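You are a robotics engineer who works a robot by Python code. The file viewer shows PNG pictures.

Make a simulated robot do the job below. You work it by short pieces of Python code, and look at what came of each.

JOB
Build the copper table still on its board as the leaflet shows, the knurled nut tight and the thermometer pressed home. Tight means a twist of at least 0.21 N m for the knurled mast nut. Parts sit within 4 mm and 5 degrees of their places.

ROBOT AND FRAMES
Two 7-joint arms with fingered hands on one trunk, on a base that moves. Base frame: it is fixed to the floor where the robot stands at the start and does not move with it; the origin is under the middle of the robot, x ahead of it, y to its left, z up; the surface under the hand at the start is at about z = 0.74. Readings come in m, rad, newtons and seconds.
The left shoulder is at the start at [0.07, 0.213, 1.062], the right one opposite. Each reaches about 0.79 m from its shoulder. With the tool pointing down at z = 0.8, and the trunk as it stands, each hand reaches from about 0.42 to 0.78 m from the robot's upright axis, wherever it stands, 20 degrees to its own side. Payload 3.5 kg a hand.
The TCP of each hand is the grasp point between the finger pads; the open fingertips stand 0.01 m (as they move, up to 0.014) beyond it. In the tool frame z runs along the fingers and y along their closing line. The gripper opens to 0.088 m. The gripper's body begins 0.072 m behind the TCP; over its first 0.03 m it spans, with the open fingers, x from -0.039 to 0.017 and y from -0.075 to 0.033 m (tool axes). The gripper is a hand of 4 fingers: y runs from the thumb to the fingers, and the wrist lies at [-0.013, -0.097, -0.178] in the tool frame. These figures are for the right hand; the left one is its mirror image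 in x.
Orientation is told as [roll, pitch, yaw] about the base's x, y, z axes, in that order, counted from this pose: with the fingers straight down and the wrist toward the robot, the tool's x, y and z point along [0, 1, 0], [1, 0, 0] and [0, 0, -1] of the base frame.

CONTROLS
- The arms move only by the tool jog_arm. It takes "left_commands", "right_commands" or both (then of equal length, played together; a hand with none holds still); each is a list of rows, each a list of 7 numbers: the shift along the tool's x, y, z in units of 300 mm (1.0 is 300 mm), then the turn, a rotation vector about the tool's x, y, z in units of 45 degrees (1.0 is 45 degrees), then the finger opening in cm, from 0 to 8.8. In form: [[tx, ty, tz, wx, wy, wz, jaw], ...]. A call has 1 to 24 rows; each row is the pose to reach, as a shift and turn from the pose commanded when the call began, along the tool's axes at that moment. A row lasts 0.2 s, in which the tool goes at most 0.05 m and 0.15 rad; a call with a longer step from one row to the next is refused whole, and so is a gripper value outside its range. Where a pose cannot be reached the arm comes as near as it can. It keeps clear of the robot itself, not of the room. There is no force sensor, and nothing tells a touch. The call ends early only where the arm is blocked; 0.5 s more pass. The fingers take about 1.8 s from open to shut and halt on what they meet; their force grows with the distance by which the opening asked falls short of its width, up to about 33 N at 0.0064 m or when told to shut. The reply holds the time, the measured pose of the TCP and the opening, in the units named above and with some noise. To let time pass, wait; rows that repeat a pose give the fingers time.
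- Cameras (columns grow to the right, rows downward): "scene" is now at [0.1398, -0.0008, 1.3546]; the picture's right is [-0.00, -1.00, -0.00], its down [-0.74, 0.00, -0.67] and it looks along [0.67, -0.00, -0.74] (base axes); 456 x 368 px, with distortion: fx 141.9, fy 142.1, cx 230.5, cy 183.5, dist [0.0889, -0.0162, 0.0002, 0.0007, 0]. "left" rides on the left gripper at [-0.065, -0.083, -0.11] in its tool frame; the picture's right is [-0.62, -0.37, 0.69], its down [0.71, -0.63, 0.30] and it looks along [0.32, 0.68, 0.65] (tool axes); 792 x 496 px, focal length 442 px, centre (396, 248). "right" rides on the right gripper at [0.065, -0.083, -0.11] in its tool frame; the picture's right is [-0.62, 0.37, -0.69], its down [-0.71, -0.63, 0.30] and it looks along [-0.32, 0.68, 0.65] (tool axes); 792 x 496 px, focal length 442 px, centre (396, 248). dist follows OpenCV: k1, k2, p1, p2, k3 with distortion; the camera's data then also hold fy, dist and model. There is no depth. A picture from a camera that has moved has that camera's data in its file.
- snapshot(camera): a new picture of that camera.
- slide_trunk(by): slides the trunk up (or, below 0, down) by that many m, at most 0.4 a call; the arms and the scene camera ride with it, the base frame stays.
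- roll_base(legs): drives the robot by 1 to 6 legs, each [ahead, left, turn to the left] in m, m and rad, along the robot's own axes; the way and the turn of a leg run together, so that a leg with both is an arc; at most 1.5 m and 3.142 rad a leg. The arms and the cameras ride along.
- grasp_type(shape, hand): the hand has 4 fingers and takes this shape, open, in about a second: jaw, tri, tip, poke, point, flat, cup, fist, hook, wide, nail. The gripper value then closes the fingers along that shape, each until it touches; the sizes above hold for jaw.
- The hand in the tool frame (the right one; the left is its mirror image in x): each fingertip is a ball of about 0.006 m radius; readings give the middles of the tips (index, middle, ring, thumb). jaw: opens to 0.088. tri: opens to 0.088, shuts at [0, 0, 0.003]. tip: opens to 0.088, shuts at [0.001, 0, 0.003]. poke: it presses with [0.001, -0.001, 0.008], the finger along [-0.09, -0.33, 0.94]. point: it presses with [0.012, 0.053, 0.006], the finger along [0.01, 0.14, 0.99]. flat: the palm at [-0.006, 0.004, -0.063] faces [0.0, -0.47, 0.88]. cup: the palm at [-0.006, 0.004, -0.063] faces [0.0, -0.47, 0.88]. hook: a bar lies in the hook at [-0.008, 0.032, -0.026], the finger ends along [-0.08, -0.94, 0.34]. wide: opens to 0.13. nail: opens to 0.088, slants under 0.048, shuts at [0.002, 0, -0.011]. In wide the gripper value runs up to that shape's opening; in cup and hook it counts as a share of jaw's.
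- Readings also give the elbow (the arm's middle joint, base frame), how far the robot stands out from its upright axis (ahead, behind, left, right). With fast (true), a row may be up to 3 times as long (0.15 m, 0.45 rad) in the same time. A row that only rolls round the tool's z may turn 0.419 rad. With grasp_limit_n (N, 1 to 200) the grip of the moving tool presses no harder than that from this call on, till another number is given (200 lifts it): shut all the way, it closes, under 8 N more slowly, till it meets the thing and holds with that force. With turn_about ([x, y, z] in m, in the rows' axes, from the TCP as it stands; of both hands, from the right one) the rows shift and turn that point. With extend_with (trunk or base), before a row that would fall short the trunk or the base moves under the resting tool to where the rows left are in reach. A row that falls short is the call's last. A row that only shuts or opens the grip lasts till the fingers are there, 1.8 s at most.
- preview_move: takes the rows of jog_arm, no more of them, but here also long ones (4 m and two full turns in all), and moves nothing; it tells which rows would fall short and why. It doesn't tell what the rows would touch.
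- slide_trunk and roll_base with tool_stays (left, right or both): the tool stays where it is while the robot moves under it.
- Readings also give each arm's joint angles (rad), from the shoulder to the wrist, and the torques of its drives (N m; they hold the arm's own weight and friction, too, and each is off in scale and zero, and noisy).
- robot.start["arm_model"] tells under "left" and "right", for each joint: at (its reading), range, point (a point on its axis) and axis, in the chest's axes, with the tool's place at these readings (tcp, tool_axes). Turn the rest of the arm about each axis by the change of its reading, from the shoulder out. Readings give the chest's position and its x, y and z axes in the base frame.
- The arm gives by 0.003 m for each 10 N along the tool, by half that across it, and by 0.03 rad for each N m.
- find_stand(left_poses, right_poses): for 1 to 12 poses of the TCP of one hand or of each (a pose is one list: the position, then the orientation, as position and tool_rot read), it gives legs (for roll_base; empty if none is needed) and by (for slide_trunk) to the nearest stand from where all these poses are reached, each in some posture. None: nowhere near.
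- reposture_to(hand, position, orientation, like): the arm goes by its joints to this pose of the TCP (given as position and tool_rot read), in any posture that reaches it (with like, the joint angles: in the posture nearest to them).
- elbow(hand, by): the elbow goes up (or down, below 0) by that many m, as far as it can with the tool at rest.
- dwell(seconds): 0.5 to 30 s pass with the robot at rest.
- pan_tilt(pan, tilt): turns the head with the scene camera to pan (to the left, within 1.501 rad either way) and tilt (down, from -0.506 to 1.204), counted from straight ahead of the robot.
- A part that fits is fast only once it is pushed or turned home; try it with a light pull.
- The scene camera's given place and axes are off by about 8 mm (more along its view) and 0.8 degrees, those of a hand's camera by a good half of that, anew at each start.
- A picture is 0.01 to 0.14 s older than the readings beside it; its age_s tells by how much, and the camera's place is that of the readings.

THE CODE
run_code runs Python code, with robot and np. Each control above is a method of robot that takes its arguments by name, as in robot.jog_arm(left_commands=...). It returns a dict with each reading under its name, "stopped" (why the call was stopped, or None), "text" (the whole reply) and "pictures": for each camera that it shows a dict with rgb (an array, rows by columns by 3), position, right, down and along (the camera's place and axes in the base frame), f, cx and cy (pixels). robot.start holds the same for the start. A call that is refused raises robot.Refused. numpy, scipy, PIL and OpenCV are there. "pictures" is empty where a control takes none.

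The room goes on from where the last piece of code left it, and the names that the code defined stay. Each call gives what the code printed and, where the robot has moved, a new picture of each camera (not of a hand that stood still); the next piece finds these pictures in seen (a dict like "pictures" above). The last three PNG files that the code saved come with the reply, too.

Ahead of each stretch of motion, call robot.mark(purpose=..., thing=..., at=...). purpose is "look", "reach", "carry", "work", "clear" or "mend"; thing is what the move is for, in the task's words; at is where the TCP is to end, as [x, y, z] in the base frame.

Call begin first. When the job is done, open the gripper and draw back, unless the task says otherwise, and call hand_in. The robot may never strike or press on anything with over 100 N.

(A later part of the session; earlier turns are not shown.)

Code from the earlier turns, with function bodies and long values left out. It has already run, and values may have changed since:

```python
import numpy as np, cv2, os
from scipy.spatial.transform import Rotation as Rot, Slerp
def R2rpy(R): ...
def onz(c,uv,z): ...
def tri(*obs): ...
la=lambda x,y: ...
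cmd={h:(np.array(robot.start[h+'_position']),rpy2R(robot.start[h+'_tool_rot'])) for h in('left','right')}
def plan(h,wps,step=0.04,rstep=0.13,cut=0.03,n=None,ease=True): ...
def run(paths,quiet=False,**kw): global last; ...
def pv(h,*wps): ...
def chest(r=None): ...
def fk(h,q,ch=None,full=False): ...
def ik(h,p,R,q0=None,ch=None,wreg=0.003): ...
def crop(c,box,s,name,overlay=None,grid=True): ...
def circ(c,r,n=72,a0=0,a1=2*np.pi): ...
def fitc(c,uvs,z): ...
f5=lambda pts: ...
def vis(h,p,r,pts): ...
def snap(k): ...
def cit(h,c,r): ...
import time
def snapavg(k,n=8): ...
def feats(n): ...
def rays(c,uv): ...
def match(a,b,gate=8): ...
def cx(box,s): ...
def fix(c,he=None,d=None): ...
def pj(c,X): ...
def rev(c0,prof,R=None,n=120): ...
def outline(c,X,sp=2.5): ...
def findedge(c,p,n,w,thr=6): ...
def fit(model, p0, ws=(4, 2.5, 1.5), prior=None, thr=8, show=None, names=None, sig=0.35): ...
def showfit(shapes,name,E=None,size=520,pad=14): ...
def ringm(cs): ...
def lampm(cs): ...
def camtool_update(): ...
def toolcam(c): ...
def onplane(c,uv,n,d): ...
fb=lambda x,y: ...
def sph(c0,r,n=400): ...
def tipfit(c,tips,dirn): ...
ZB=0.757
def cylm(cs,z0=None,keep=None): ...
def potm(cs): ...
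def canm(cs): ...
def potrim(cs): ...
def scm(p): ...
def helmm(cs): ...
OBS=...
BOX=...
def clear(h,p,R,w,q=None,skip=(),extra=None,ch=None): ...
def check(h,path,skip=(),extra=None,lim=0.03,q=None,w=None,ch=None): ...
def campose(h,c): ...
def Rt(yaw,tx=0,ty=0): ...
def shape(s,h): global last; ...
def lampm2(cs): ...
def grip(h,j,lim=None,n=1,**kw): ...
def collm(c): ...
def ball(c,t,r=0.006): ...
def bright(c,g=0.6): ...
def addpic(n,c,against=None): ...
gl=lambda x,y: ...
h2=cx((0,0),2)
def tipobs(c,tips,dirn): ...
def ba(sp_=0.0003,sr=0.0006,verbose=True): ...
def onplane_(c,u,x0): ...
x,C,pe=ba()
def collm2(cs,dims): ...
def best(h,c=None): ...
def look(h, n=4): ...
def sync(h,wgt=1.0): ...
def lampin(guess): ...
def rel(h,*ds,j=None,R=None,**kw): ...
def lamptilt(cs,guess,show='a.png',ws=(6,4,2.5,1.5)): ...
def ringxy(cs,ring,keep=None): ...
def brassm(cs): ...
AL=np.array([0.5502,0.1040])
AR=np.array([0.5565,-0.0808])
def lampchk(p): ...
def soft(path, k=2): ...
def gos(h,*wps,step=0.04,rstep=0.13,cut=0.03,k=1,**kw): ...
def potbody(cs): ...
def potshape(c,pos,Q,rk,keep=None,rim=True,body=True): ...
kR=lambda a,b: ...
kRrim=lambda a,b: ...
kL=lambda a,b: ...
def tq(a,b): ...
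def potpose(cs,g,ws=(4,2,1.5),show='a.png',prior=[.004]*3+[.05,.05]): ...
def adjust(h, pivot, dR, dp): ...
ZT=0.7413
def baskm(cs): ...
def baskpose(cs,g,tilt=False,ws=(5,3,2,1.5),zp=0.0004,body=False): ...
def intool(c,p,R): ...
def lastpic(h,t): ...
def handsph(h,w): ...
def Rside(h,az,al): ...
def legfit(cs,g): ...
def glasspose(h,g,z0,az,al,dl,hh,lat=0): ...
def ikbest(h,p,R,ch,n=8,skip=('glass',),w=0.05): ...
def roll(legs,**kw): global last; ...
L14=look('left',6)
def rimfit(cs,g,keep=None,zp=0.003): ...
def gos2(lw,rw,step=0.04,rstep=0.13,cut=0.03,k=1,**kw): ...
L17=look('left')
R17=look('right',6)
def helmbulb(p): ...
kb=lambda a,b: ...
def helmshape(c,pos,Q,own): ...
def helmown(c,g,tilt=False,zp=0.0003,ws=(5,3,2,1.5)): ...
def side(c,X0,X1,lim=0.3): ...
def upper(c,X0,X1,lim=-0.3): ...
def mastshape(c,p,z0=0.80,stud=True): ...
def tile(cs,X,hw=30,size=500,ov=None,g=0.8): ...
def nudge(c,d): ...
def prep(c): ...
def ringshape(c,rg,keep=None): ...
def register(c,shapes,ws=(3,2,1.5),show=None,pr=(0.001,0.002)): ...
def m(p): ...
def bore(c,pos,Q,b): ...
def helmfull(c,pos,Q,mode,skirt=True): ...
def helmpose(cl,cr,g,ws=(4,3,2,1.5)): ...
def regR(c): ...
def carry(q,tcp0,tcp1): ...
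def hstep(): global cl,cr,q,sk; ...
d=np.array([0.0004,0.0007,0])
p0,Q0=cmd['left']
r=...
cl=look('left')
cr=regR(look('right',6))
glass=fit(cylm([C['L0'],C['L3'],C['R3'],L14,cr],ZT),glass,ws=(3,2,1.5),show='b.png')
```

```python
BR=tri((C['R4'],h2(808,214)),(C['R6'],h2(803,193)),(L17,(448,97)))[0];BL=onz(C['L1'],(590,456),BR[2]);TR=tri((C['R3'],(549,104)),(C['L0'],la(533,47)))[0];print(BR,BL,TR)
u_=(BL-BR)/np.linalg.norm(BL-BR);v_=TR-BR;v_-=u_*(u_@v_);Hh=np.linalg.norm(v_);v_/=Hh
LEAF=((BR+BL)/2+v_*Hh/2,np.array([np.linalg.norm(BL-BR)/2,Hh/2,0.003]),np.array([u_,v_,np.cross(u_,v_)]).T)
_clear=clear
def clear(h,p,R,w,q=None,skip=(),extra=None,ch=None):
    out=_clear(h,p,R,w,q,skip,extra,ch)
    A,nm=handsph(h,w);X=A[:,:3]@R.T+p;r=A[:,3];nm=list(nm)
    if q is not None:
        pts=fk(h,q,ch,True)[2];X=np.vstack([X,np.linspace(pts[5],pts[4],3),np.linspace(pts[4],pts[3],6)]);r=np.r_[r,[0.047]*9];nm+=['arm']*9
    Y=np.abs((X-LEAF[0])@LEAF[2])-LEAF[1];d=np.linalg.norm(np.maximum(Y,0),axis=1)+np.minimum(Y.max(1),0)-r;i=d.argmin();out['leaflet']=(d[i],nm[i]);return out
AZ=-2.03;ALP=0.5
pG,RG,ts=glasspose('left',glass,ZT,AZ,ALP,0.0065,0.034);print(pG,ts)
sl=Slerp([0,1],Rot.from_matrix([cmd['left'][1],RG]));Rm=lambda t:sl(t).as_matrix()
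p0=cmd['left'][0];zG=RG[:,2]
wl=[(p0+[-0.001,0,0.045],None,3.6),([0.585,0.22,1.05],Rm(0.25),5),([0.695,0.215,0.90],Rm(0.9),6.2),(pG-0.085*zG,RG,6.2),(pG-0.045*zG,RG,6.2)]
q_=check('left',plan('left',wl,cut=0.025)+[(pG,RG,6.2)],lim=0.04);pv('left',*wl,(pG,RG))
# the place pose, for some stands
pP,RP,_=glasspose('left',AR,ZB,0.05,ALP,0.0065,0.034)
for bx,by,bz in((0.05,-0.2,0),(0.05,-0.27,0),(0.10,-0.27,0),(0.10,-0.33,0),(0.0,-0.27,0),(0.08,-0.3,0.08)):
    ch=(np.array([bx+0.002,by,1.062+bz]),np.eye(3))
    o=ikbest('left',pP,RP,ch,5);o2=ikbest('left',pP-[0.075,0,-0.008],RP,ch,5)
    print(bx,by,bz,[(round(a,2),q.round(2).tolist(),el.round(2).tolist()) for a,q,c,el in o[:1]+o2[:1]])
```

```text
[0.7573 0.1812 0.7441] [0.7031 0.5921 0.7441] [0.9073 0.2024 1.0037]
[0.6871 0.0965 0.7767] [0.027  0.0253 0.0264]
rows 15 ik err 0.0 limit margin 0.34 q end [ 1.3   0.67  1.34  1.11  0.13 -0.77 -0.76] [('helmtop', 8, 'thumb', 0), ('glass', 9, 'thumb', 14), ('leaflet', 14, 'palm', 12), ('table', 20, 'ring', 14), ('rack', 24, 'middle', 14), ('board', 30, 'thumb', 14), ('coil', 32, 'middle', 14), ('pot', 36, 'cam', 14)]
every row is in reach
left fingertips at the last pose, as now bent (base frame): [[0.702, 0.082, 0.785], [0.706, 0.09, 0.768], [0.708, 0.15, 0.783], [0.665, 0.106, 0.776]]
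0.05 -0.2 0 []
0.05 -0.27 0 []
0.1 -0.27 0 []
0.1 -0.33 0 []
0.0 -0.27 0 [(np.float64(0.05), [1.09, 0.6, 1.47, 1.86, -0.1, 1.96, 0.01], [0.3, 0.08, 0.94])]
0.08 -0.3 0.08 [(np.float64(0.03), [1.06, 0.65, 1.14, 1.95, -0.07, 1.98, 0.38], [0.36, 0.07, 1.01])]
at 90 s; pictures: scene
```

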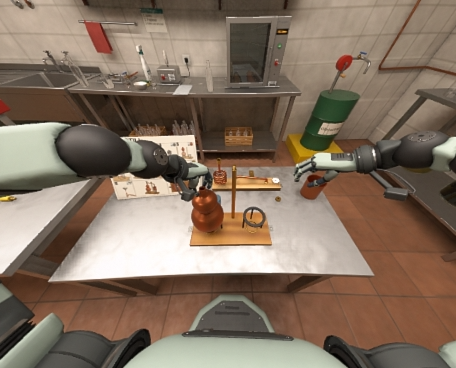

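```python
def chs(bx,by,hd=0,bz=0): return (np.array([bx+0.002,by,1.062+bz]),Rot.from_euler('z',hd).as_matrix())
def ikq(h,p,R,ch,seeds):
    o=[ik(h,p,R,s,ch) for s in seeds];o=[a for a in o if a[1]<0.001]
    return max(o,key=lambda a:a[2]) if o else None
seeds=[[1.0,0.3,1.2,1.2,0,1.6,0.2],[0.5,0.2,0.3,1.6,-0.8,1.5,0.8],[0.8,0.0,0.6,1.0,-0.5,1.6,0.6]]
t0=time.time()
for al in(0.5,):
    pP,RP,_=glasspose('left',AR,ZB,0.05,al,0.0065,0.034)
    for bx in(-0.12,-0.06,0.0,0.06):
        for by in(-0.15,-0.27,-0.39):
            row=[]
            for bz in(0,0.1):
                ch=chs(bx,by,0,bz);a=ikq('left',pP,RP,ch,seeds);b=ikq('left',pP-[0.07,0,-0.006],RP,ch,seeds)
                row.append((bz,[None if z is None else (round(z[2],2),z[0].round(1).tolist()) for z in(a,b)]))
            print(al,bx,by,row)
print(time.time()-t0)
r=robot.find_stand(left_poses=[[*map(float,pP),*map(float,R2rpy(RP))],[*map(float,pP-[0.07,0,-0.006]),*map(float,R2rpy(RP))]]);print(r['text'])
```

```text
0.5 -0.12 -0.15 [(0, [(np.float64(0.33), [1.1, 0.0, 1.6, 1.0, -0.2, 1.7, -0.2]), (np.float64(0.07), [1.1, 0.2, 1.6, 1.4, -0.0, 1.9, -0.0])]), (0.1, [(np.float64(0.19), [1.0, -0.2, 1.5, 0.5, -0.0, 1.4, 0.1]), (np.float64(0.27), [1.0, 0.0, 1.4, 1.1, -0.3, 1.7, -0.1])])]
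0.5 -0.12 -0.27 [(0, [(np.float64(0.39), [1.1, 0.4, 1.6, 1.3, -0.2, 1.6, -0.3]), (np.float64(0.17), [1.1, 0.5, 1.6, 1.7, -0.0, 1.8, -0.0])]), (0.1, [(np.float64(0.58), [1.0, 0.3, 1.5, 1.0, -0.1, 1.4, 0.0]), (np.float64(0.34), [1.0, 0.4, 1.3, 1.4, -0.4, 1.7, -0.1])])]
0.5 -0.12 -0.39 [(0, [(np.float64(0.58), [1.1, 0.7, 1.7, 1.4, 0.2, 1.4, 0.0]), (np.float64(0.4), [1.0, 0.9, 1.7, 1.8, -0.0, 1.6, -0.0])]), (0.1, [(np.float64(0.74), [1.1, 0.5, 1.4, 1.1, 0.1, 1.3, 0.3]), (np.float64(0.54), [1.0, 0.7, 1.3, 1.5, -0.2, 1.5, 0.0])])]
0.5 -0.06 -0.15 [(0, [(np.float64(0.11), [1.1, 0.1, 1.6, 1.4, -0.0, 1.9, -0.0]), None]), (0.1, [(np.float64(0.33), [1.0, 0.0, 1.4, 1.0, -0.3, 1.7, -0.0]), (np.float64(0.08), [0.9, 0.1, 1.4, 1.4, -0.0, 1.9, 0.2])])]
0.5 -0.06 -0.27 [(0, [(np.float64(0.21), [1.1, 0.5, 1.6, 1.6, -0.0, 1.8, -0.0]), (np.float64(0.02), [1.1, 0.6, 1.5, 1.9, -0.0, 2.0, 0.0])]), (0.1, [(np.float64(0.38), [1.0, 0.4, 1.4, 1.3, -0.3, 1.6, -0.1]), (np.float64(0.18), [1.0, 0.5, 1.3, 1.6, -0.1, 1.8, 0.2])])]
0.5 -0.06 -0.39 [(0, [(np.float64(0.43), [1.0, 0.8, 1.7, 1.7, 0.0, 1.6, -0.0]), (np.float64(0.28), [1.1, 1.0, 1.4, 2.0, -0.1, 1.7, 0.0])]), (0.1, [(np.float64(0.57), [1.0, 0.7, 1.4, 1.4, -0.2, 1.4, 0.1]), (np.float64(0.39), [1.1, 0.8, 1.2, 1.7, -0.1, 1.6, 0.3])])]
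0.5 0.0 -0.15 [(0, [None, None]), (0.1, [(np.float64(0.12), [0.9, 0.1, 1.4, 1.3, -0.0, 1.9, 0.2]), None])]
0.5 0.0 -0.27 [(0, [(np.float64(0.05), [1.1, 0.6, 1.5, 1.9, -0.0, 2.0, 0.0]), None]), (0.1, [(np.float64(0.21), [1.0, 0.5, 1.3, 1.6, -0.1, 1.8, 0.2]), (np.float64(0.03), [1.0, 0.5, 1.2, 1.8, -0.0, 2.0, 0.4])])]
0.5 0.0 -0.39 [(0, [(np.float64(0.31), [1.1, 0.9, 1.5, 2.0, -0.1, 1.7, 0.0]), (np.float64(0.17), [1.2, 1.1, 1.3, 2.2, -0.0, 1.8, 0.2])]), (0.1, [(np.float64(0.43), [1.1, 0.8, 1.2, 1.7, -0.1, 1.6, 0.3]), (np.float64(0.26), [1.2, 0.8, 1.0, 1.9, -0.0, 1.7, 0.5])])]
0.5 0.06 -0.15 [(0, [None, None]), (0.1, [None, None])]
0.5 0.06 -0.27 [(0, [None, None]), (0.1, [(np.float64(0.06), [1.0, 0.5, 1.2, 1.8, -0.0, 1.9, 0.4]), None])]
0.5 0.06 -0.39 [(0, [(np.float64(0.19), [1.2, 1.0, 1.3, 2.2, -0.0, 1.8, 0.2]), (np.float64(0.04), [1.2, 1.1, 1.1, 2.4, 0.1, 2.0, 0.4])]), (0.1, [(np.float64(0.29), [1.2, 0.8, 1.0, 1.9, -0.1, 1.7, 0.5]), (np.float64(0.13), [1.2, 0.9, 0.8, 2.1, 0.0, 1.9, 0.7])])]
9.345865488052368
legs: [[-0.15, -0.3, 0.0]]
by: 0.0
at 90 s; pictures: scene
```

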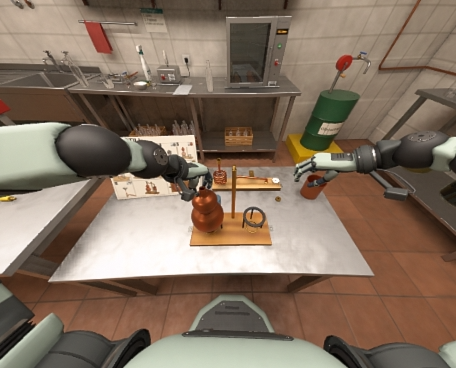

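```python
sync('left',0.7)
AZ=-2.0;pG,RG,ts=glasspose('left',glass,ZT,AZ,ALP,0.0065,0.034);zG=RG[:,2]
sl=Slerp([0,1],Rot.from_matrix([cmd['left'][1],RG]));p0=cmd['left'][0]
wl=[(p0+[-0.001,0,0.05],None,3.6),([0.585,0.22,1.055],Rm(0.25),5),([0.688,0.205,0.90],Rm(0.9),6.2),(pG-0.07*zG+[0,0,0.008],RG,6.2),(pG-0.042*zG,RG,6.2)]
check('left',plan('left',wl,cut=0.022),lim=0.04)
robot.mark(purpose='reach',thing='glass',at=list(map(float,pG)))
r=gos('left',*wl,cut=0.022,k=2);print(r['left_fingertips'],r['left_elbow'])
cl=look('left');cr=regR(look('right'));sync('left',0)
def glassm(cs,keepL=None):
    def m(p):
        x,y,z0,r0,r1,hh=p;return [(c,rev((x,y),[(z0,r0),(z0+hh,r1)]),keepL if c is cl else None) for c in cs]
    return m
gq=fit(glassm([C['L0'],C['L3'],C['R3'],L14,R17,cl]),[*glass[:2],ZT,0.021,0.0225,0.0555],ws=(4,2.5,1.5),show='a.png',prior=[.003,.003,.0005,.002,.002,.002])
```

```text
sync left [-1.   0.2  0.1] [-2.8  0.5  1.4]
rows 14 ik err 0.0 limit margin 0.33 q end [ 1.36  0.7   1.3   1.05  0.1  -0.84 -0.7 ] [('helmtop', 9, 'thumb', 0), ('leaflet', 20, 'palm', 12), ('glass', 26, 'index', 13), ('rack', 29, 'middle', 13), ('coil', 38, 'middle', 13), ('table', 40, 'ring', 13)]
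t 94.0 stopped None
left [0.704, 0.1315, 0.7993] [-1.068, 0.002, -0.429] w 0.0615 err mm [1.8 1.3 2.4] q [1.389, 0.712, 1.225, 1.08, 0.021, -0.834, -0.644] tq [14.49, 0.2, 5.57, -1.0, -1.05, -0.26, 0.0]
[[-0.0082, 0.0362, 0.0027], [0.0083, 0.0364, 0.0032], [0.0207, -0.0057, -0.0469], [0.0, -0.0373, 0.003]] [0.4275, 0.3857, 1.0092]
fit [ 0.0012  0.     -0.0006 -0.0002 -0.002   0.001 ] sd mm [0.13 0.13 0.11 0.34 0.33 0.17] med [(143, 0.25), (116, 0.21), (138, 0.11), (16, 0.7), (72, 0.37), (83, 0.49)]
sync left [1.1 0.8 1.5] [2.5 0.5 0.4]
fit [0.6829 0.0883 0.7423 0.0214 0.0228 0.0531] sd mm [0.02 0.04 0.13 0.07 0.02 0.14] med [(63, 0.2), (79, 0.38), (72, 0.17), (76, 0.42), (69, 1.04), (125, 0.17)]
at 94 s; pictures: scene, left, a.png
```

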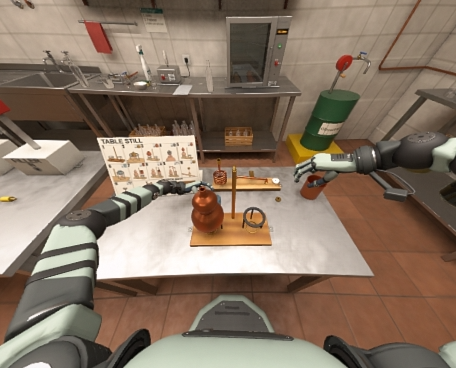

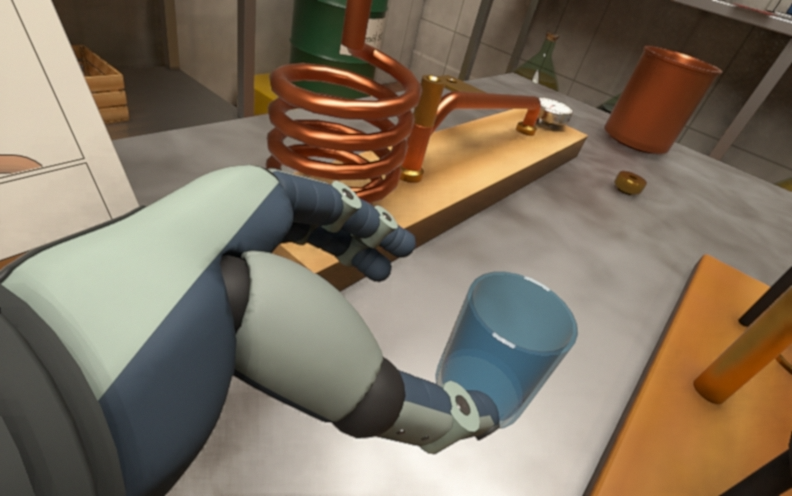

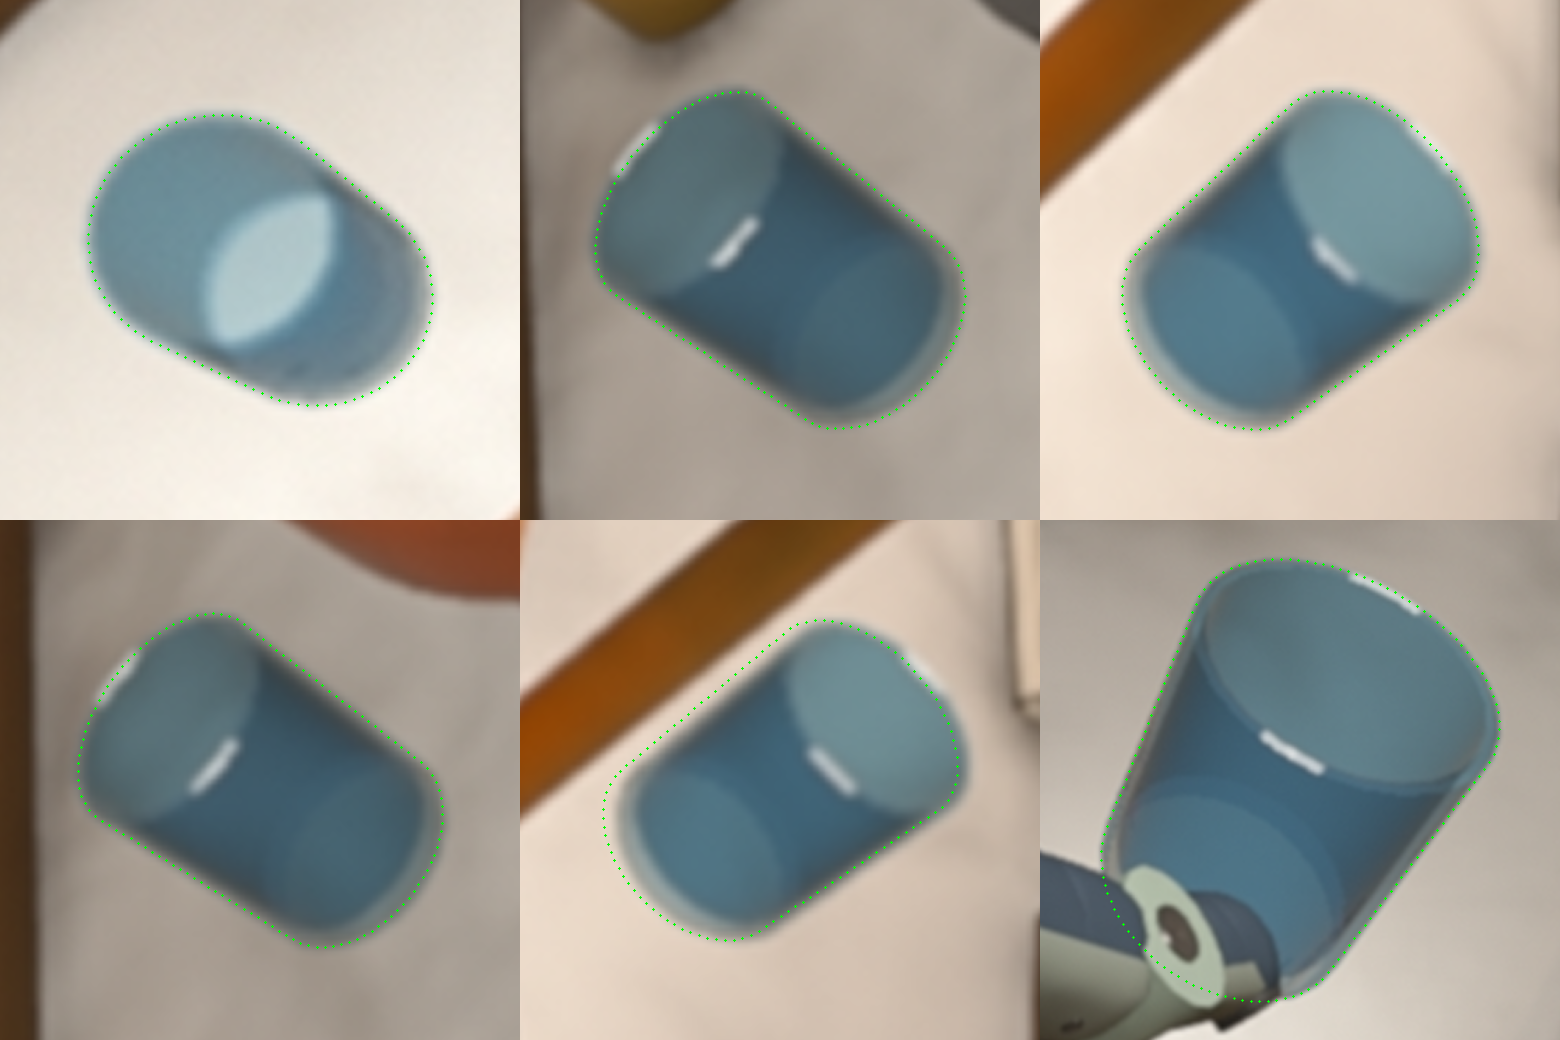

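```python
L21=cl;sync('left',0.6)
GR0,GR1,GH=0.0214,0.0228,0.054
pG,RG,ts=glasspose('left',gq,ZT,AZ,ALP,0.006,0.034)
r=gos('left',(pG-0.015*zG,RG,5.8),(pG,RG,5.4),step=0.015,cut=0.003,k=2)
def glasspose_own(c,g,tilt=False,zp=0.0004,ws=(4,2.5,1.5),others=(),show='a.png'):
    def m(p):
        Q=tq(p[3],p[4]);o=[(c,rev(p[:3],[(0,GR0),(GH,GR1)],Q),lambda a,b:(b@[0.8,-0.6]>-0.55)&~((a[:,1]>335)&(a[:,0]<470)))]
        return o+[(d,rev(p[:3],[(0,GR0),(GH,GR1)],Q),None) for d in others]
    return fit(m,g,ws=ws,prior=[.004,.004,zp]+[.1 if tilt else 1e-4]*2,thr=5,show=show)
def gl_in_tool(q,tcp):
    p,R=tcp;f=R[:,2].copy();f[2]=0;f/=np.linalg.norm(f);t=p+R@[0,0,0.003];ax=q[:3]+tq(*q[3:5])@[0,0,t[2]-q[2]]
    v=ax-t;print('glass ahead of tips',round(v@f*1e3,1),'sideways (tool y)',round(v@R[:,1]*1e3,1),'tip height',round((t[2]-q[2])*1e3,1),'tilt',np.degrees(q[3:5]).round(1));return v@f,v@R[:,1]
cl=look('left');q=glasspose_own(cl,[*gq[:2],0.742,0,0]);a_,s_=gl_in_tool(q,cl['tcp']);print(r['left_fingertips'])
if 0.004<a_<0.008 and abs(s_)<0.002:
    r=grip('left',0,6);cl=look('left');q=glasspose_own(cl,q,True);gl_in_tool(q,cl['tcp'])
```

```text
sync left [1.1 0.8 1.5] [2.5 0.5 0.4]
t 95.4 stopped None
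left [0.6861, 0.0978, 0.7755] [-1.067, 0.0, -0.43] w 0.0542 err mm [-0.4  1.7 -1.2] q [1.302, 0.696, 1.312, 1.157, 0.082, -0.721, -0.73] tq [14.04, 0.63, 5.72, -0.24, -1.06, -0.25, 0.05]
fit [ 0.6826  0.0884  0.7416 -0.      0.    ] sd mm [0.06 0.23 0.15 0.1  0.1 ] med [(73, 0.21)]
glass ahead of tips 7.2 sideways (tool y) -0.6 tip height 32.5 tilt [-0.  0.]
[[-0.0071, 0.0328, 0.0032], [0.0073, 0.0322, 0.0022], [0.0217, -0.0073, -0.0456], [-0.0005, -0.0327, 0.0033]]
t 96.7 stopped None
left [0.6861, 0.0979, 0.7755] [-1.067, 0.0, -0.429] w 0.0376 err mm [-0.4  1.8 -1.2] q [1.302, 0.696, 1.312, 1.157, 0.082, -0.721, -0.73] tq [14.12, 0.66, 5.83, -0.2, -1.01, -0.3, 0.01]
[[-0.0081, 0.0231, 0.0031], [0.006, 0.0216, 0.0027], [0.0213, -0.0062, -0.0467], [0.0001, -0.027, 0.0015]]
fit [0.6797 0.0921 0.7418 0.1181 0.0543] sd mm [0.08 0.34 0.21 9.01 4.05] med [(74, 0.61)]
glass ahead of tips 7.8 sideways (tool y) -1.6 tip height 32.3 tilt [6.8 3.1]
at 97 s; pictures: scene, left, a.png
```

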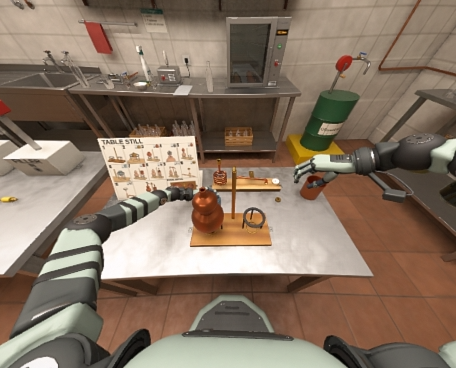

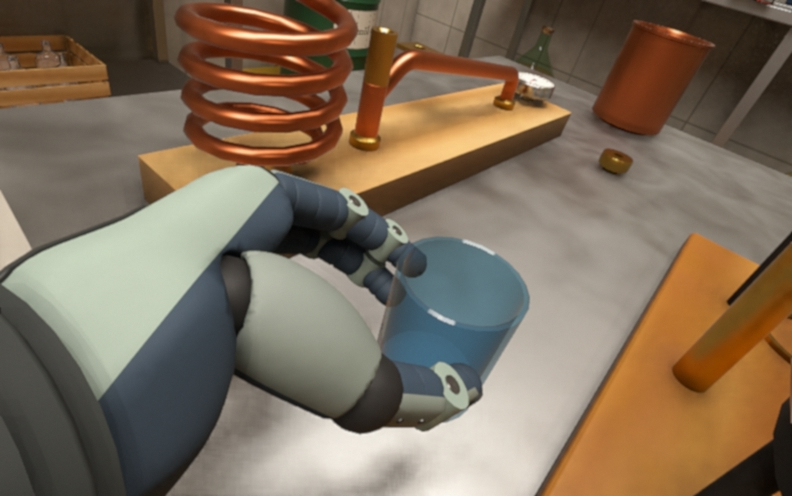

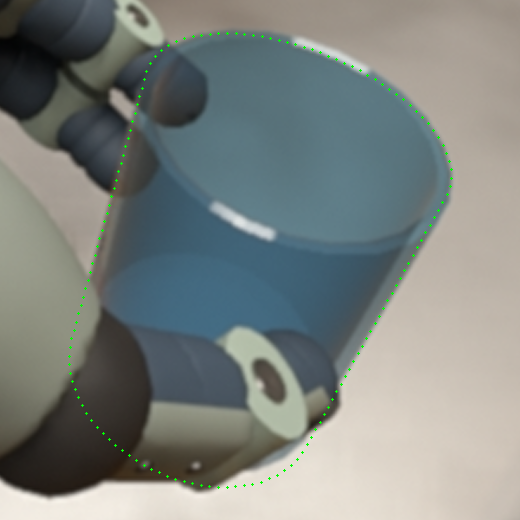

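```python
cr=regR(look('right',6))
def glasspose_own(c,g,tilt=False,zp=0.0004,ws=(4,2.5,1.5),others=(),show='a.png',ko=None):
    def m(p):
        Q=tq(p[3],p[4]);X=rev(p[:3],[(0,GR0),(GH,GR1)],Q)
        o=[(c,X,lambda a,b:((b[:,0]>-0.3)&(a[:,1]<362))|((b[:,0]<-0.8)&(a[:,1]>308)&(a[:,1]<338))),(c,rev(p[:3],[(GH,GR1-0.0001)],Q),lambda a,b:(b[:,1]>0.3)&(b[:,0]>-0.2))]
        return o+[(d,X,ko) for d in others]
    return fit(m,g,ws=ws,prior=[.004,.004,zp]+[.1 if tilt else 1e-4]*2,thr=5,show=show)
q=glasspose_own(cl,[0.6826,0.0884,0.7418,0,0],True,zp=0.002,others=[cr],ws=(6,4,2.5,1.5));gl_in_tool(q,cl['tcp'])
crop(bright(cr,0.8),(190,200,300,300),8,'b.png',[rev([0.6829,0.0883,0.742],[(0,GR0),(GH,GR1)],n=30)]);
```

```text
fit [ 0.0013  0.0001 -0.0006  0.     -0.0023  0.001 ] sd mm [0.13 0.13 0.11 0.34 0.32 0.17] med [(143, 0.23), (117, 0.21), (137, 0.14), (16, 0.73), (73, 0.34), (83, 0.46)]
fit [0.6802 0.0895 0.7418 0.0285 0.0335] sd mm [0.04 0.12 0.06 1.76 0.91] med [(59, 0.24), (25, 0.48), (66, 0.64)]
glass ahead of tips 7.6 sideways (tool y) -1.8 tip height 32.3 tilt [1.6 1.9]
at 97 s; pictures: a.png, b.png
```

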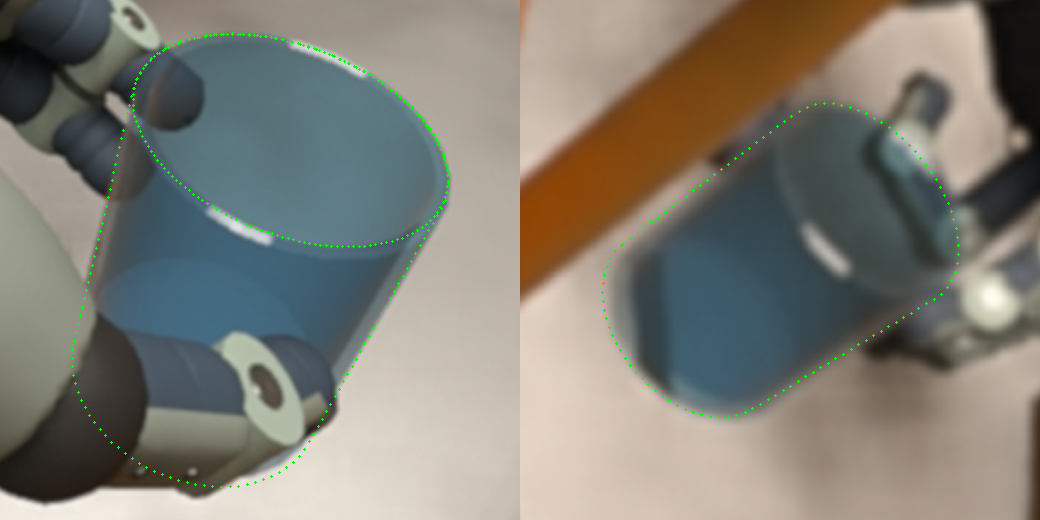

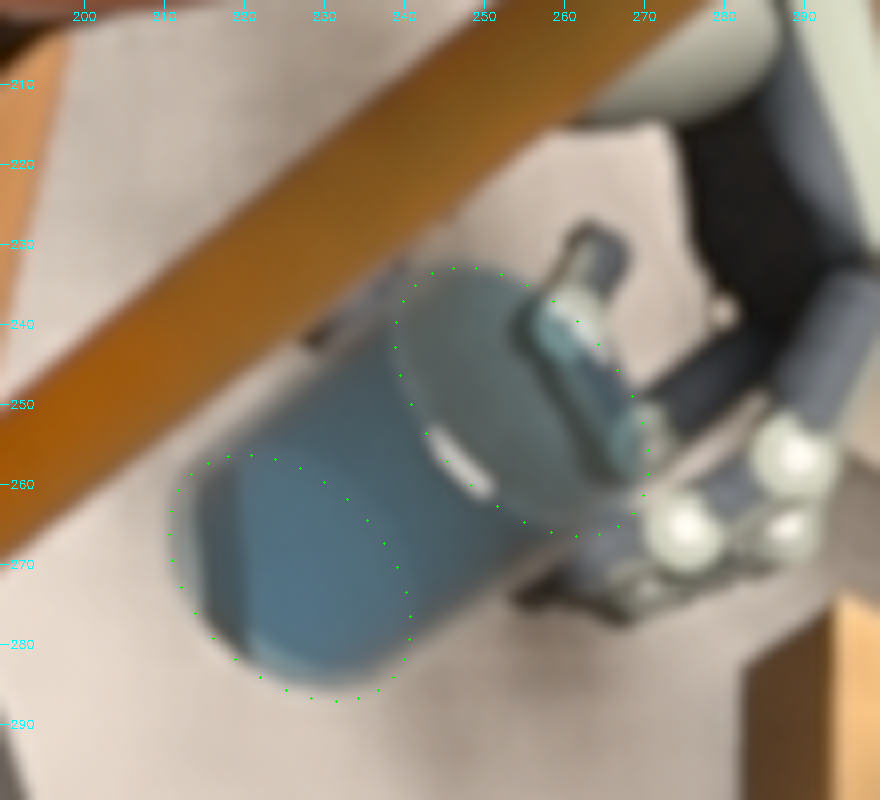

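```python
robot.mark(purpose='carry',thing='glass',at=[0.547,-0.081,0.792])
t0=cl['tcp'];r=rel('left',[0,0,0.003],[0,0,0.01],[0,0,0.02]);print(r['left_fingertips'])
cl=look('left');cr=regR(look('right'));q=glasspose_own(cl,carry(q,t0,cl['tcp']),True,zp=0.002,others=[cr]);gl_in_tool(q,cl['tcp'])
def gextra(q,tcp):
    p,R=tcp;X=np.array([q[:3]+[0,0,z] for z in(0.012,0.027,0.042)]);return np.c_[(X-p)@R,[0.024]*3]
ge=gextra(q,cl['tcp'])
def Rz(a): return Rot.from_euler('z',a).as_matrix()
Q0=cmd['left'][1];Raz=lambda az:Rz(az-AZ)@Q0
wg=[([0.692,0.125,0.83],Raz(-1.98)),([0.675,0.225,0.85],Raz(-1.85)),([0.56,0.275,0.85],Raz(-1.65)),([0.485,0.265,0.85],Raz(-1.45))]
qq=check('left',plan('left',wg),skip=('glass',),extra=ge,lim=0.04,w=0.042);pv('left',*wg)
pe_,Re_=np.array(wg[-1][0]),wg[-1][1];mv=np.array([-0.17,-0.33,0]);worst={}
for t in np.linspace(0,1,18):
    cp,cR=chest()
    for k,v in clear('left',pe_+mv*t,Re_,0.042,qq,('glass',),ge,(cp+mv*t,cR)).items():
        if k not in worst or v[0]<worst[k][0]: worst[k]=(round(v[0],3),v[1],round(t,2))
print({k:v for k,v in worst.items() if v[0]<0.06})
```

```text
t 98.2 stopped None
left [0.6876, 0.0968, 0.7952] [-1.066, 0.001, -0.431] w 0.0359 err mm [ 1.1  0.7 -1.5] q [1.347, 0.723, 1.309, 1.21, 0.103, -0.703, -0.709] tq [14.97, 0.24, 6.46, -0.51, -1.11, -0.43, 0.04]
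[[-0.0067, 0.0235, 0.0034], [0.0075, 0.0205, 0.0027], [0.0211, -0.005, -0.0553], [0.0001, -0.027, 0.0015]]
fit [ 0.0013  0.0001 -0.0006  0.0001 -0.0023  0.001 ] sd mm [0.13 0.13 0.11 0.34 0.33 0.17] med [(143, 0.24), (116, 0.19), (138, 0.14), (16, 0.73), (73, 0.35), (83, 0.44)]
fit [0.6796 0.0899 0.7604 0.0427 0.0342] sd mm [0.05 0.11 0.06 1.78 1.03] med [(63, 0.46), (24, 0.24), (57, 0.51)]
glass ahead of tips 7.4 sideways (tool y) -2.6 tip height 32.2 tilt [2.4 2. ]
rows 10 ik err 0.0 limit margin 0.25 q end [ 1.38  1.87  1.19  2.26  0.04 -0.27 -0.78] [('table', 24, 'held', 0)]
every row is in reach
left fingertips at the last pose, as now bent (base frame): [[0.51, 0.263, 0.853], [0.507, 0.269, 0.841], [0.475, 0.323, 0.857], [0.459, 0.261, 0.848]]
{'ringL': (np.float64(0.046), 'middle', np.float64(0.35)), 'pot': (np.float64(0.035), 'middle', np.float64(0.41)), 'board': (np.float64(0.054), 'held', np.float64(0.18))}
at 98 s; pictures: scene, left, a.png
```

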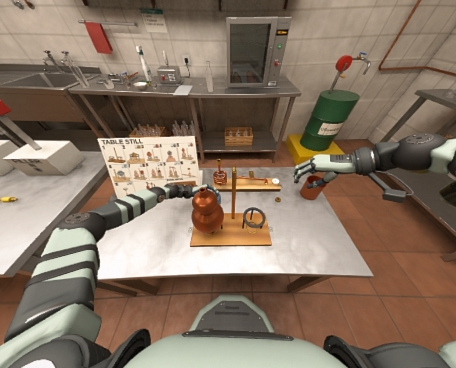

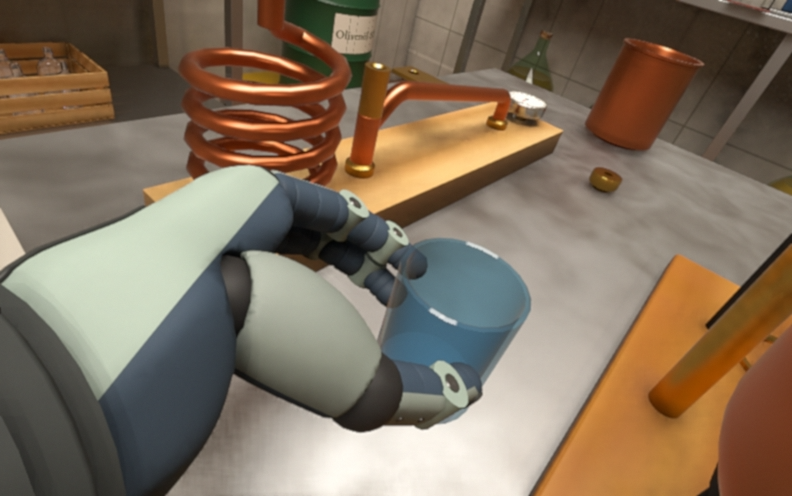

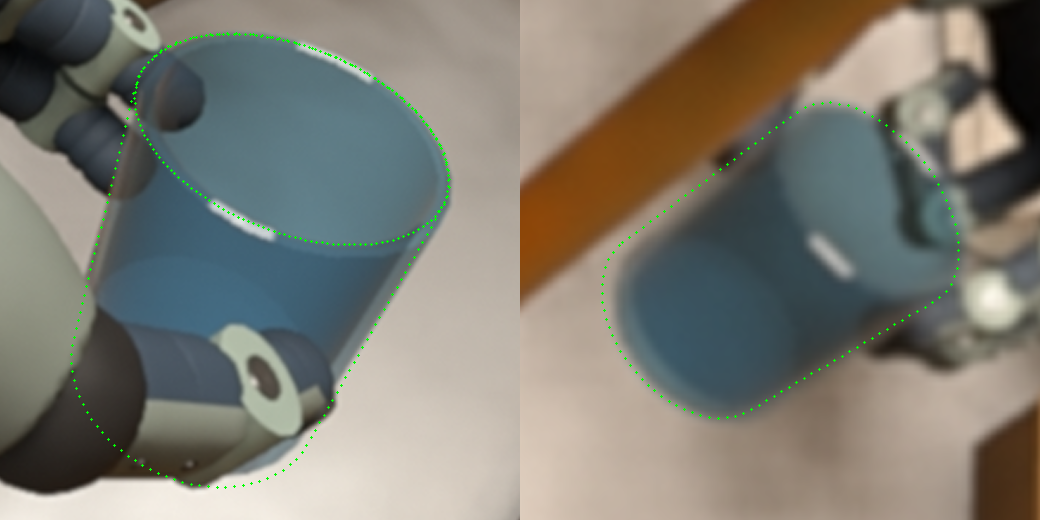

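```python
import inspect
from PIL import Image
for cam in ['scene','left','right']:
    c=robot.snapshot(camera=cam)
    p=c['pictures'][cam]
    im=Image.fromarray(p['rgb'])
    if cam=='scene': im=im.resize((im.width*2,im.height*2),Image.LANCZOS)
    im.save(f'/tmp/s_{cam}.png')
print(OBS.keys() if hasattr(OBS,'keys') else OBS)
print(BOX)
```

```text
dict_keys(['mast', 'ringL', 'ringR', 'lamp', 'glass', 'can', 'pot', 'potneck', 'helm', 'helmtop', 'coil', 'coiltop', 'well', 'thermo', 'nut', 'table', 'legL1', 'legL2', 'legL3', 'legR1', 'legR2', 'legR3'])
{'board': ([0.554, 0.0135, 0.749], [0.071, 0.166, 0.008], 0.034), 'rack': ([0.817, -0.068, 0.7535], [0.04, 0.19, 0.0125], 0.034), 'pipe': ([0.817, -0.09, 0.805], [0.005, 0.095, 0.02], 0.034)}
at 98 s; pictures: s_scene.png, s_left.png, s_right.png
```

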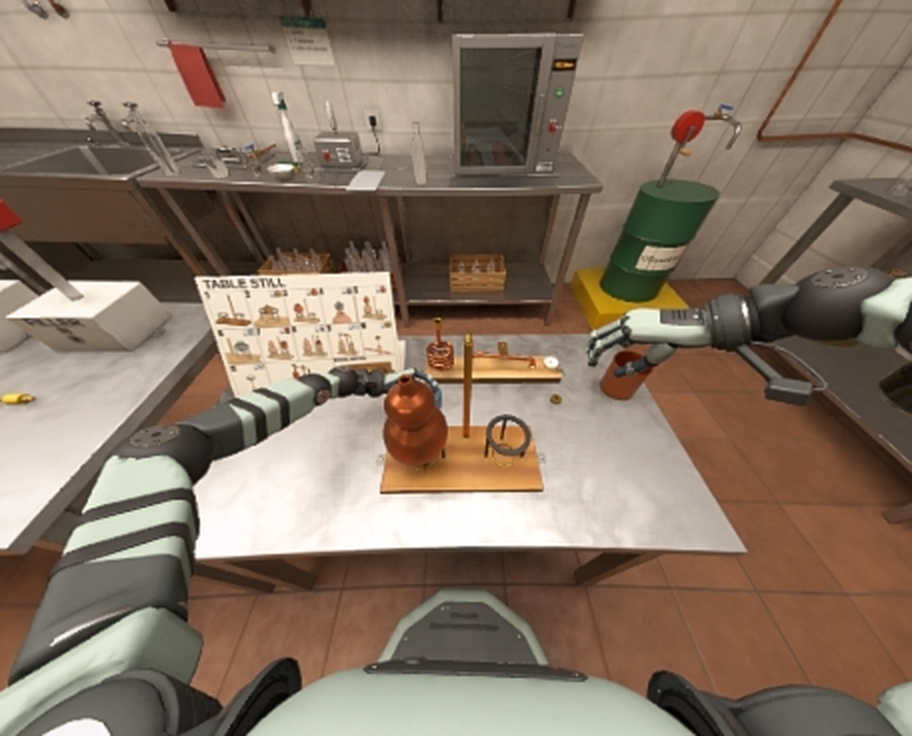

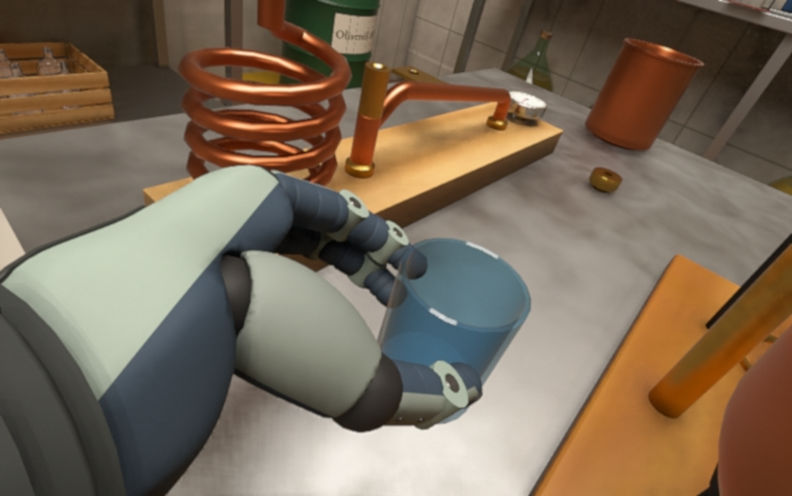

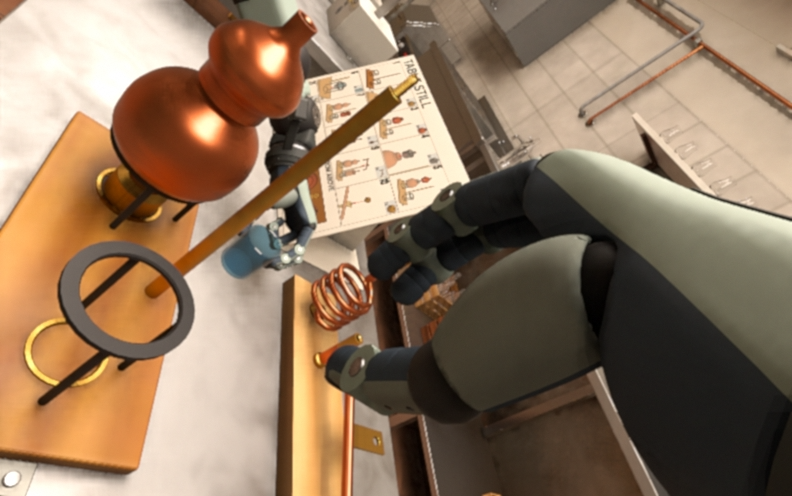

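```python
cs=fix(snapavg('scene',2))
for px in [(455,340),(420,340),(380,335),(300,335),(447,258),(455,270),(290,292),(372,274),(275,320)]:
    print(px,onz(cs,px,0.0).round(2),onz(cs,px,0.74).round(2))
```

```text
(455, 340) [ 0.24 -1.38  0.  ] [ 0.25 -0.63  0.74]
(420, 340) [ 0.24 -1.17  0.  ] [ 0.25 -0.53  0.74]
(380, 335) [ 0.25 -0.94  0.  ] [ 0.26 -0.43  0.74]
(300, 335) [ 0.22 -0.44  0.  ] [ 0.24 -0.2   0.74]
(447, 258) [ 0.73 -1.77  0.  ] [ 0.48 -0.81  0.74]
(455, 270) [ 0.64 -1.75  0.  ] [ 0.44 -0.8   0.74]
(290, 292) [ 0.43 -0.44  0.  ] [ 0.34 -0.2   0.74]
(372, 274) [ 0.58 -1.1   0.  ] [ 0.41 -0.5   0.74]
(275, 320) [ 0.28 -0.3   0.  ] [ 0.27 -0.13  0.74]
at 98 s; pictures: none, as the robot has not moved
```

```python
robot.mark(purpose='carry',thing='glass',at=[0.5565,-0.0808,0.79])
r=gos('left',*wg)
print(r['left_gripper_width'],r['left_fingertips'])
robot.mark(purpose='look',thing='floor to the right of the base',at=[0.485,0.265,0.85])
r=robot.pan_tilt(pan=-1.45,tilt=0.95);last=r
c=r['pictures'].get('scene') or robot.snapshot(camera='scene')['pictures']['scene']
Image.fromarray(c['rgb']).resize((912,736),Image.LANCZOS).save('/tmp/g.png');cg=c
```

```text
t 100.9 stopped None
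left [0.4874, 0.2662, 0.8508] [-1.071, -0.002, 0.114] w 0.0355 err mm [2.4 1.2 0.8] q [1.489, 1.888, 1.131, 2.253, 0.094, -0.279, -0.784] tq [2.0, 0.52, 5.77, 1.91, -1.22, -0.34, 0.05]
0.0355 [[-0.0067, 0.0235, 0.0034], [0.0075, 0.0205, 0.0027], [0.021, -0.0044, -0.0568], [-0.0013, -0.026, 0.0029]]
at 103 s; pictures: scene, left, g.png
```

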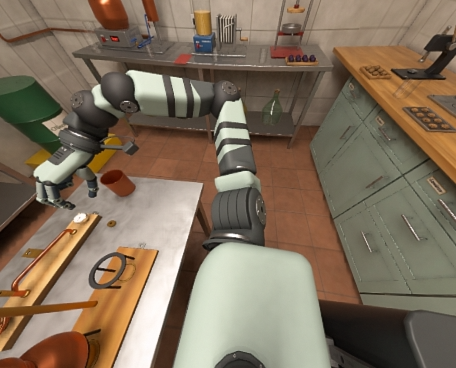

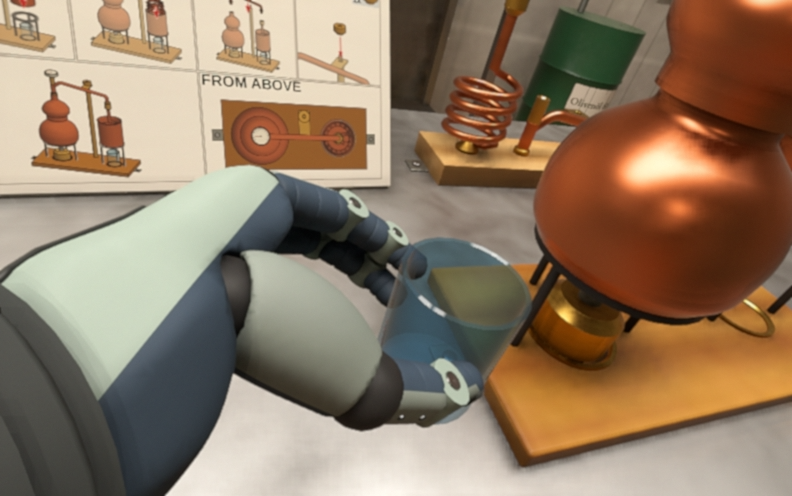

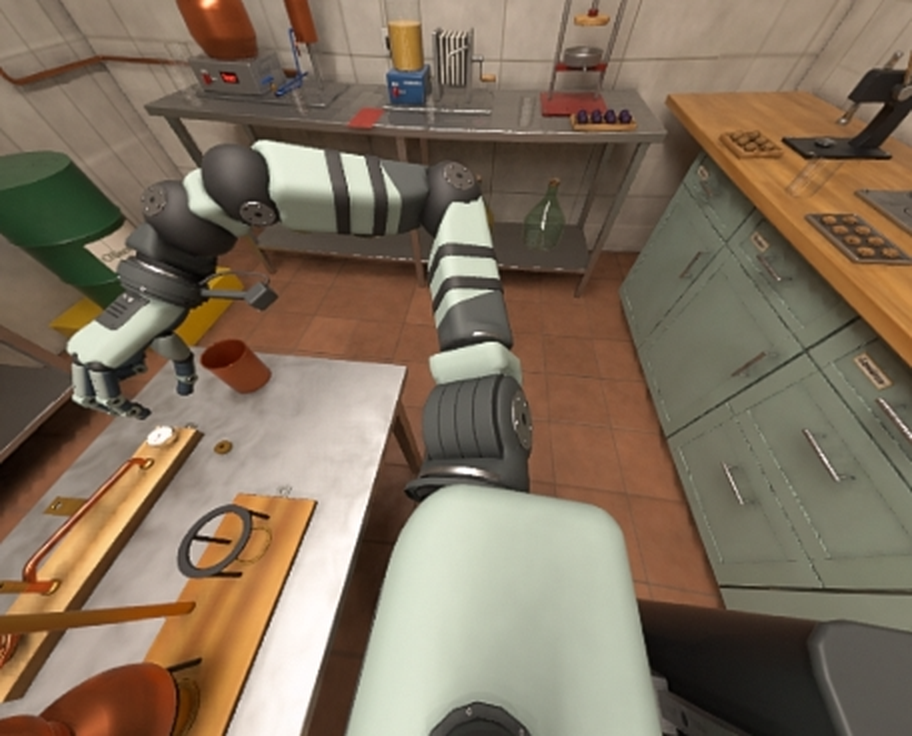

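```python
cg['hand']='scene';cg2=fix(cg)
for px in [(620,292),(668,436),(722,590),(730,610),(580,296),(424,283),(418,472)]:
    print(px,onz(cg2,np.array(px)/2,0.0).round(3),onz(cg2,np.array(px)/2,0.1).round(3))
for px in [(668,97),(780,235),(910,390)]:
    print(px,[onz(cg2,np.array(px)/2,z).round(3) for z in (0.85,0.9,0.95)])
print(last['stands out'], last['left_elbow'], last['right_elbow'])
im=Image.fromarray(cg['rgb']).crop((280,100,456,368)).resize((176*4,268*4),Image.BICUBIC);im.save('/tmp/g.png')
```

```text
(620, 292) [-0.679 -1.837  0.   ] [-0.615 -1.708  0.1  ]
(668, 436) [-0.724 -0.781  0.   ] [-0.657 -0.729  0.1  ]
(722, 590) [-0.74  -0.207 -0.   ] [-0.672 -0.198  0.1  ]
(730, 610) [-0.745 -0.154  0.   ] [-0.676 -0.149  0.1  ]
(580, 296) [-0.407 -1.762  0.   ] [-0.363 -1.638  0.1  ]
(424, 283) [ 0.705 -1.744  0.   ] [ 0.668 -1.621  0.1  ]
(418, 472) [ 0.436 -0.422  0.   ] [ 0.418 -0.397  0.1  ]
(668, 97) [array([-0.605, -2.379,  0.85 ]), array([-0.527, -2.153,  0.9  ]), array([-0.448, -1.927,  0.95 ])]
(780, 235) [array([-0.612, -1.046,  0.85 ]), array([-0.533, -0.952,  0.9  ]), array([-0.454, -0.857,  0.95 ])]
(910, 390) [array([-0.604, -0.512,  0.85 ]), array([-0.526, -0.47 ,  0.9  ]), array([-0.447, -0.427,  0.95 ])]
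[0.478, 0.265, 0.568, 0.555] [0.1231, 0.5016, 1.0577] [0.2652, -0.4825, 1.1622]
at 103 s; pictures: g.png
```

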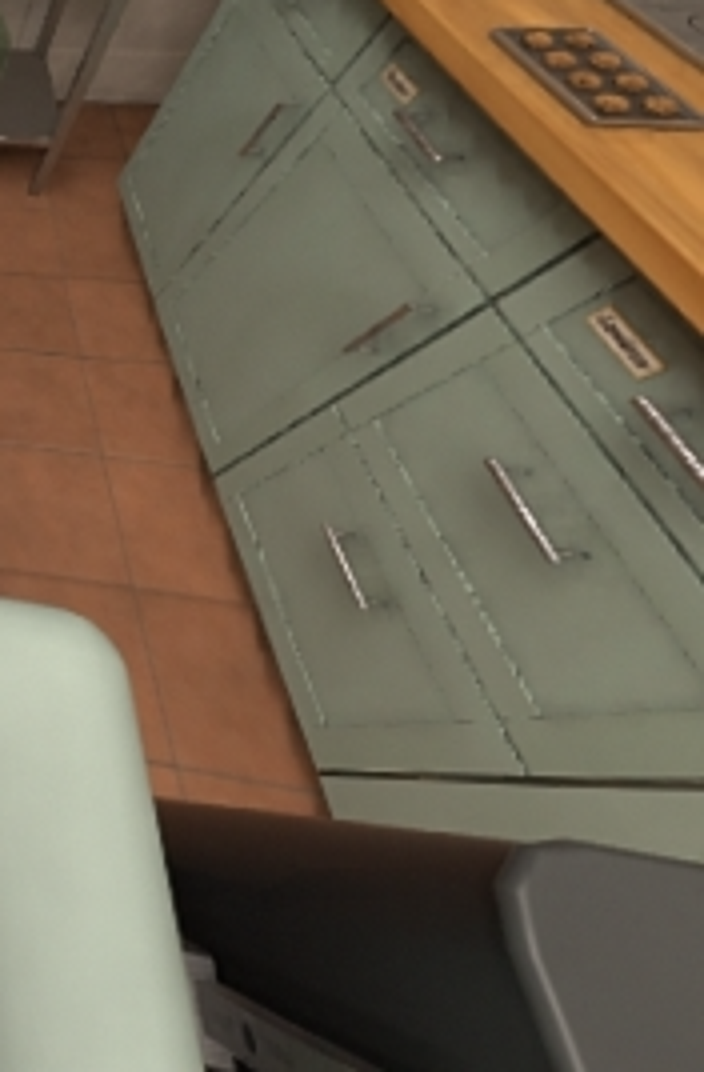

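```python
q=np.array(last['right_joint angles'])
for f in np.linspace(0,1,8):
    ch=chs(-0.17*f,-0.33*f,0) if chs.__code__.co_argcount>=3 else None
    q,e,m=ik('right',*cmd['right'],q,ch);print(round(f,2),q.round(2),round(e,4),round(m,2))
```

```text
0.0 [ 2.3   0.87  0.92  1.41  0.4  -0.91 -1.56] 0.0 0.67
0.14 [ 2.22  0.74  0.99  1.34  0.36 -0.85 -1.49] 0.0 0.75
0.29 [ 2.14  0.6   1.04  1.23  0.33 -0.83 -1.43] 0.0 0.82
0.43 [ 2.08  0.44  1.07  1.07  0.31 -0.83 -1.39] 0.0 0.84
0.57 [ 2.01  0.25  1.07  0.82  0.29 -0.88 -1.35] 0.0 0.65
0.71 [ 1.88 -0.06  0.96  0.31  0.12 -1.09 -1.19] 0.0 0.27
0.86 [ 1.83 -0.17  0.89  0.2  -0.   -1.04 -1.04] 0.0266 0.16
1.0 [ 1.82 -0.23  0.88  0.2  -0.   -0.93 -1.01] 0.0568 0.16
at 103 s; pictures: none, as the robot has not moved
```

```python
q=np.array(last['right_joint angles'])
for f in np.linspace(0,1,6):
    ch=chs(0.12-0.17*f,-0.33*f,0)
    q,e,m=ik('right',*cmd['right'],q,ch);print(round(f,2),q.round(2),round(e,4),round(m,2))
print(q,cl.keys(),ge)
```

```text
0.0 [ 2.64  1.21  0.86  1.95  0.6  -0.73 -1.52] 0.0 0.33
0.2 [ 2.46  1.    0.95  1.9   0.43 -0.61 -1.37] 0.0 0.51
0.4 [ 2.33  0.78  1.02  1.78  0.34 -0.53 -1.27] 0.0 0.64
0.6 [ 2.23  0.56  1.08  1.6   0.29 -0.49 -1.21] 0.0 0.74
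0.8 [ 2.15  0.32  1.12  1.34  0.28 -0.52 -1.17] 0.0 0.72
1.0 [ 2.06  0.04  1.11  0.95  0.26 -0.62 -1.14] 0.0 0.44
[ 2.0595  0.0388  1.1106  0.9508  0.2621 -0.6226 -1.1397] dict_keys(['position', 'right', 'down', 'along', 'f', 'cx', 'cy', 'rgb', 'hand', 'tcp', 'raw', 'r', '_M', '_k', '_f']) [[ 0.0145 -0.0042  0.0185  0.024 ]
 [ 0.0014 -0.0042  0.0113  0.024 ]
 [-0.0118 -0.0042  0.004   0.024 ]]
at 103 s; pictures: none, as the robot has not moved
```

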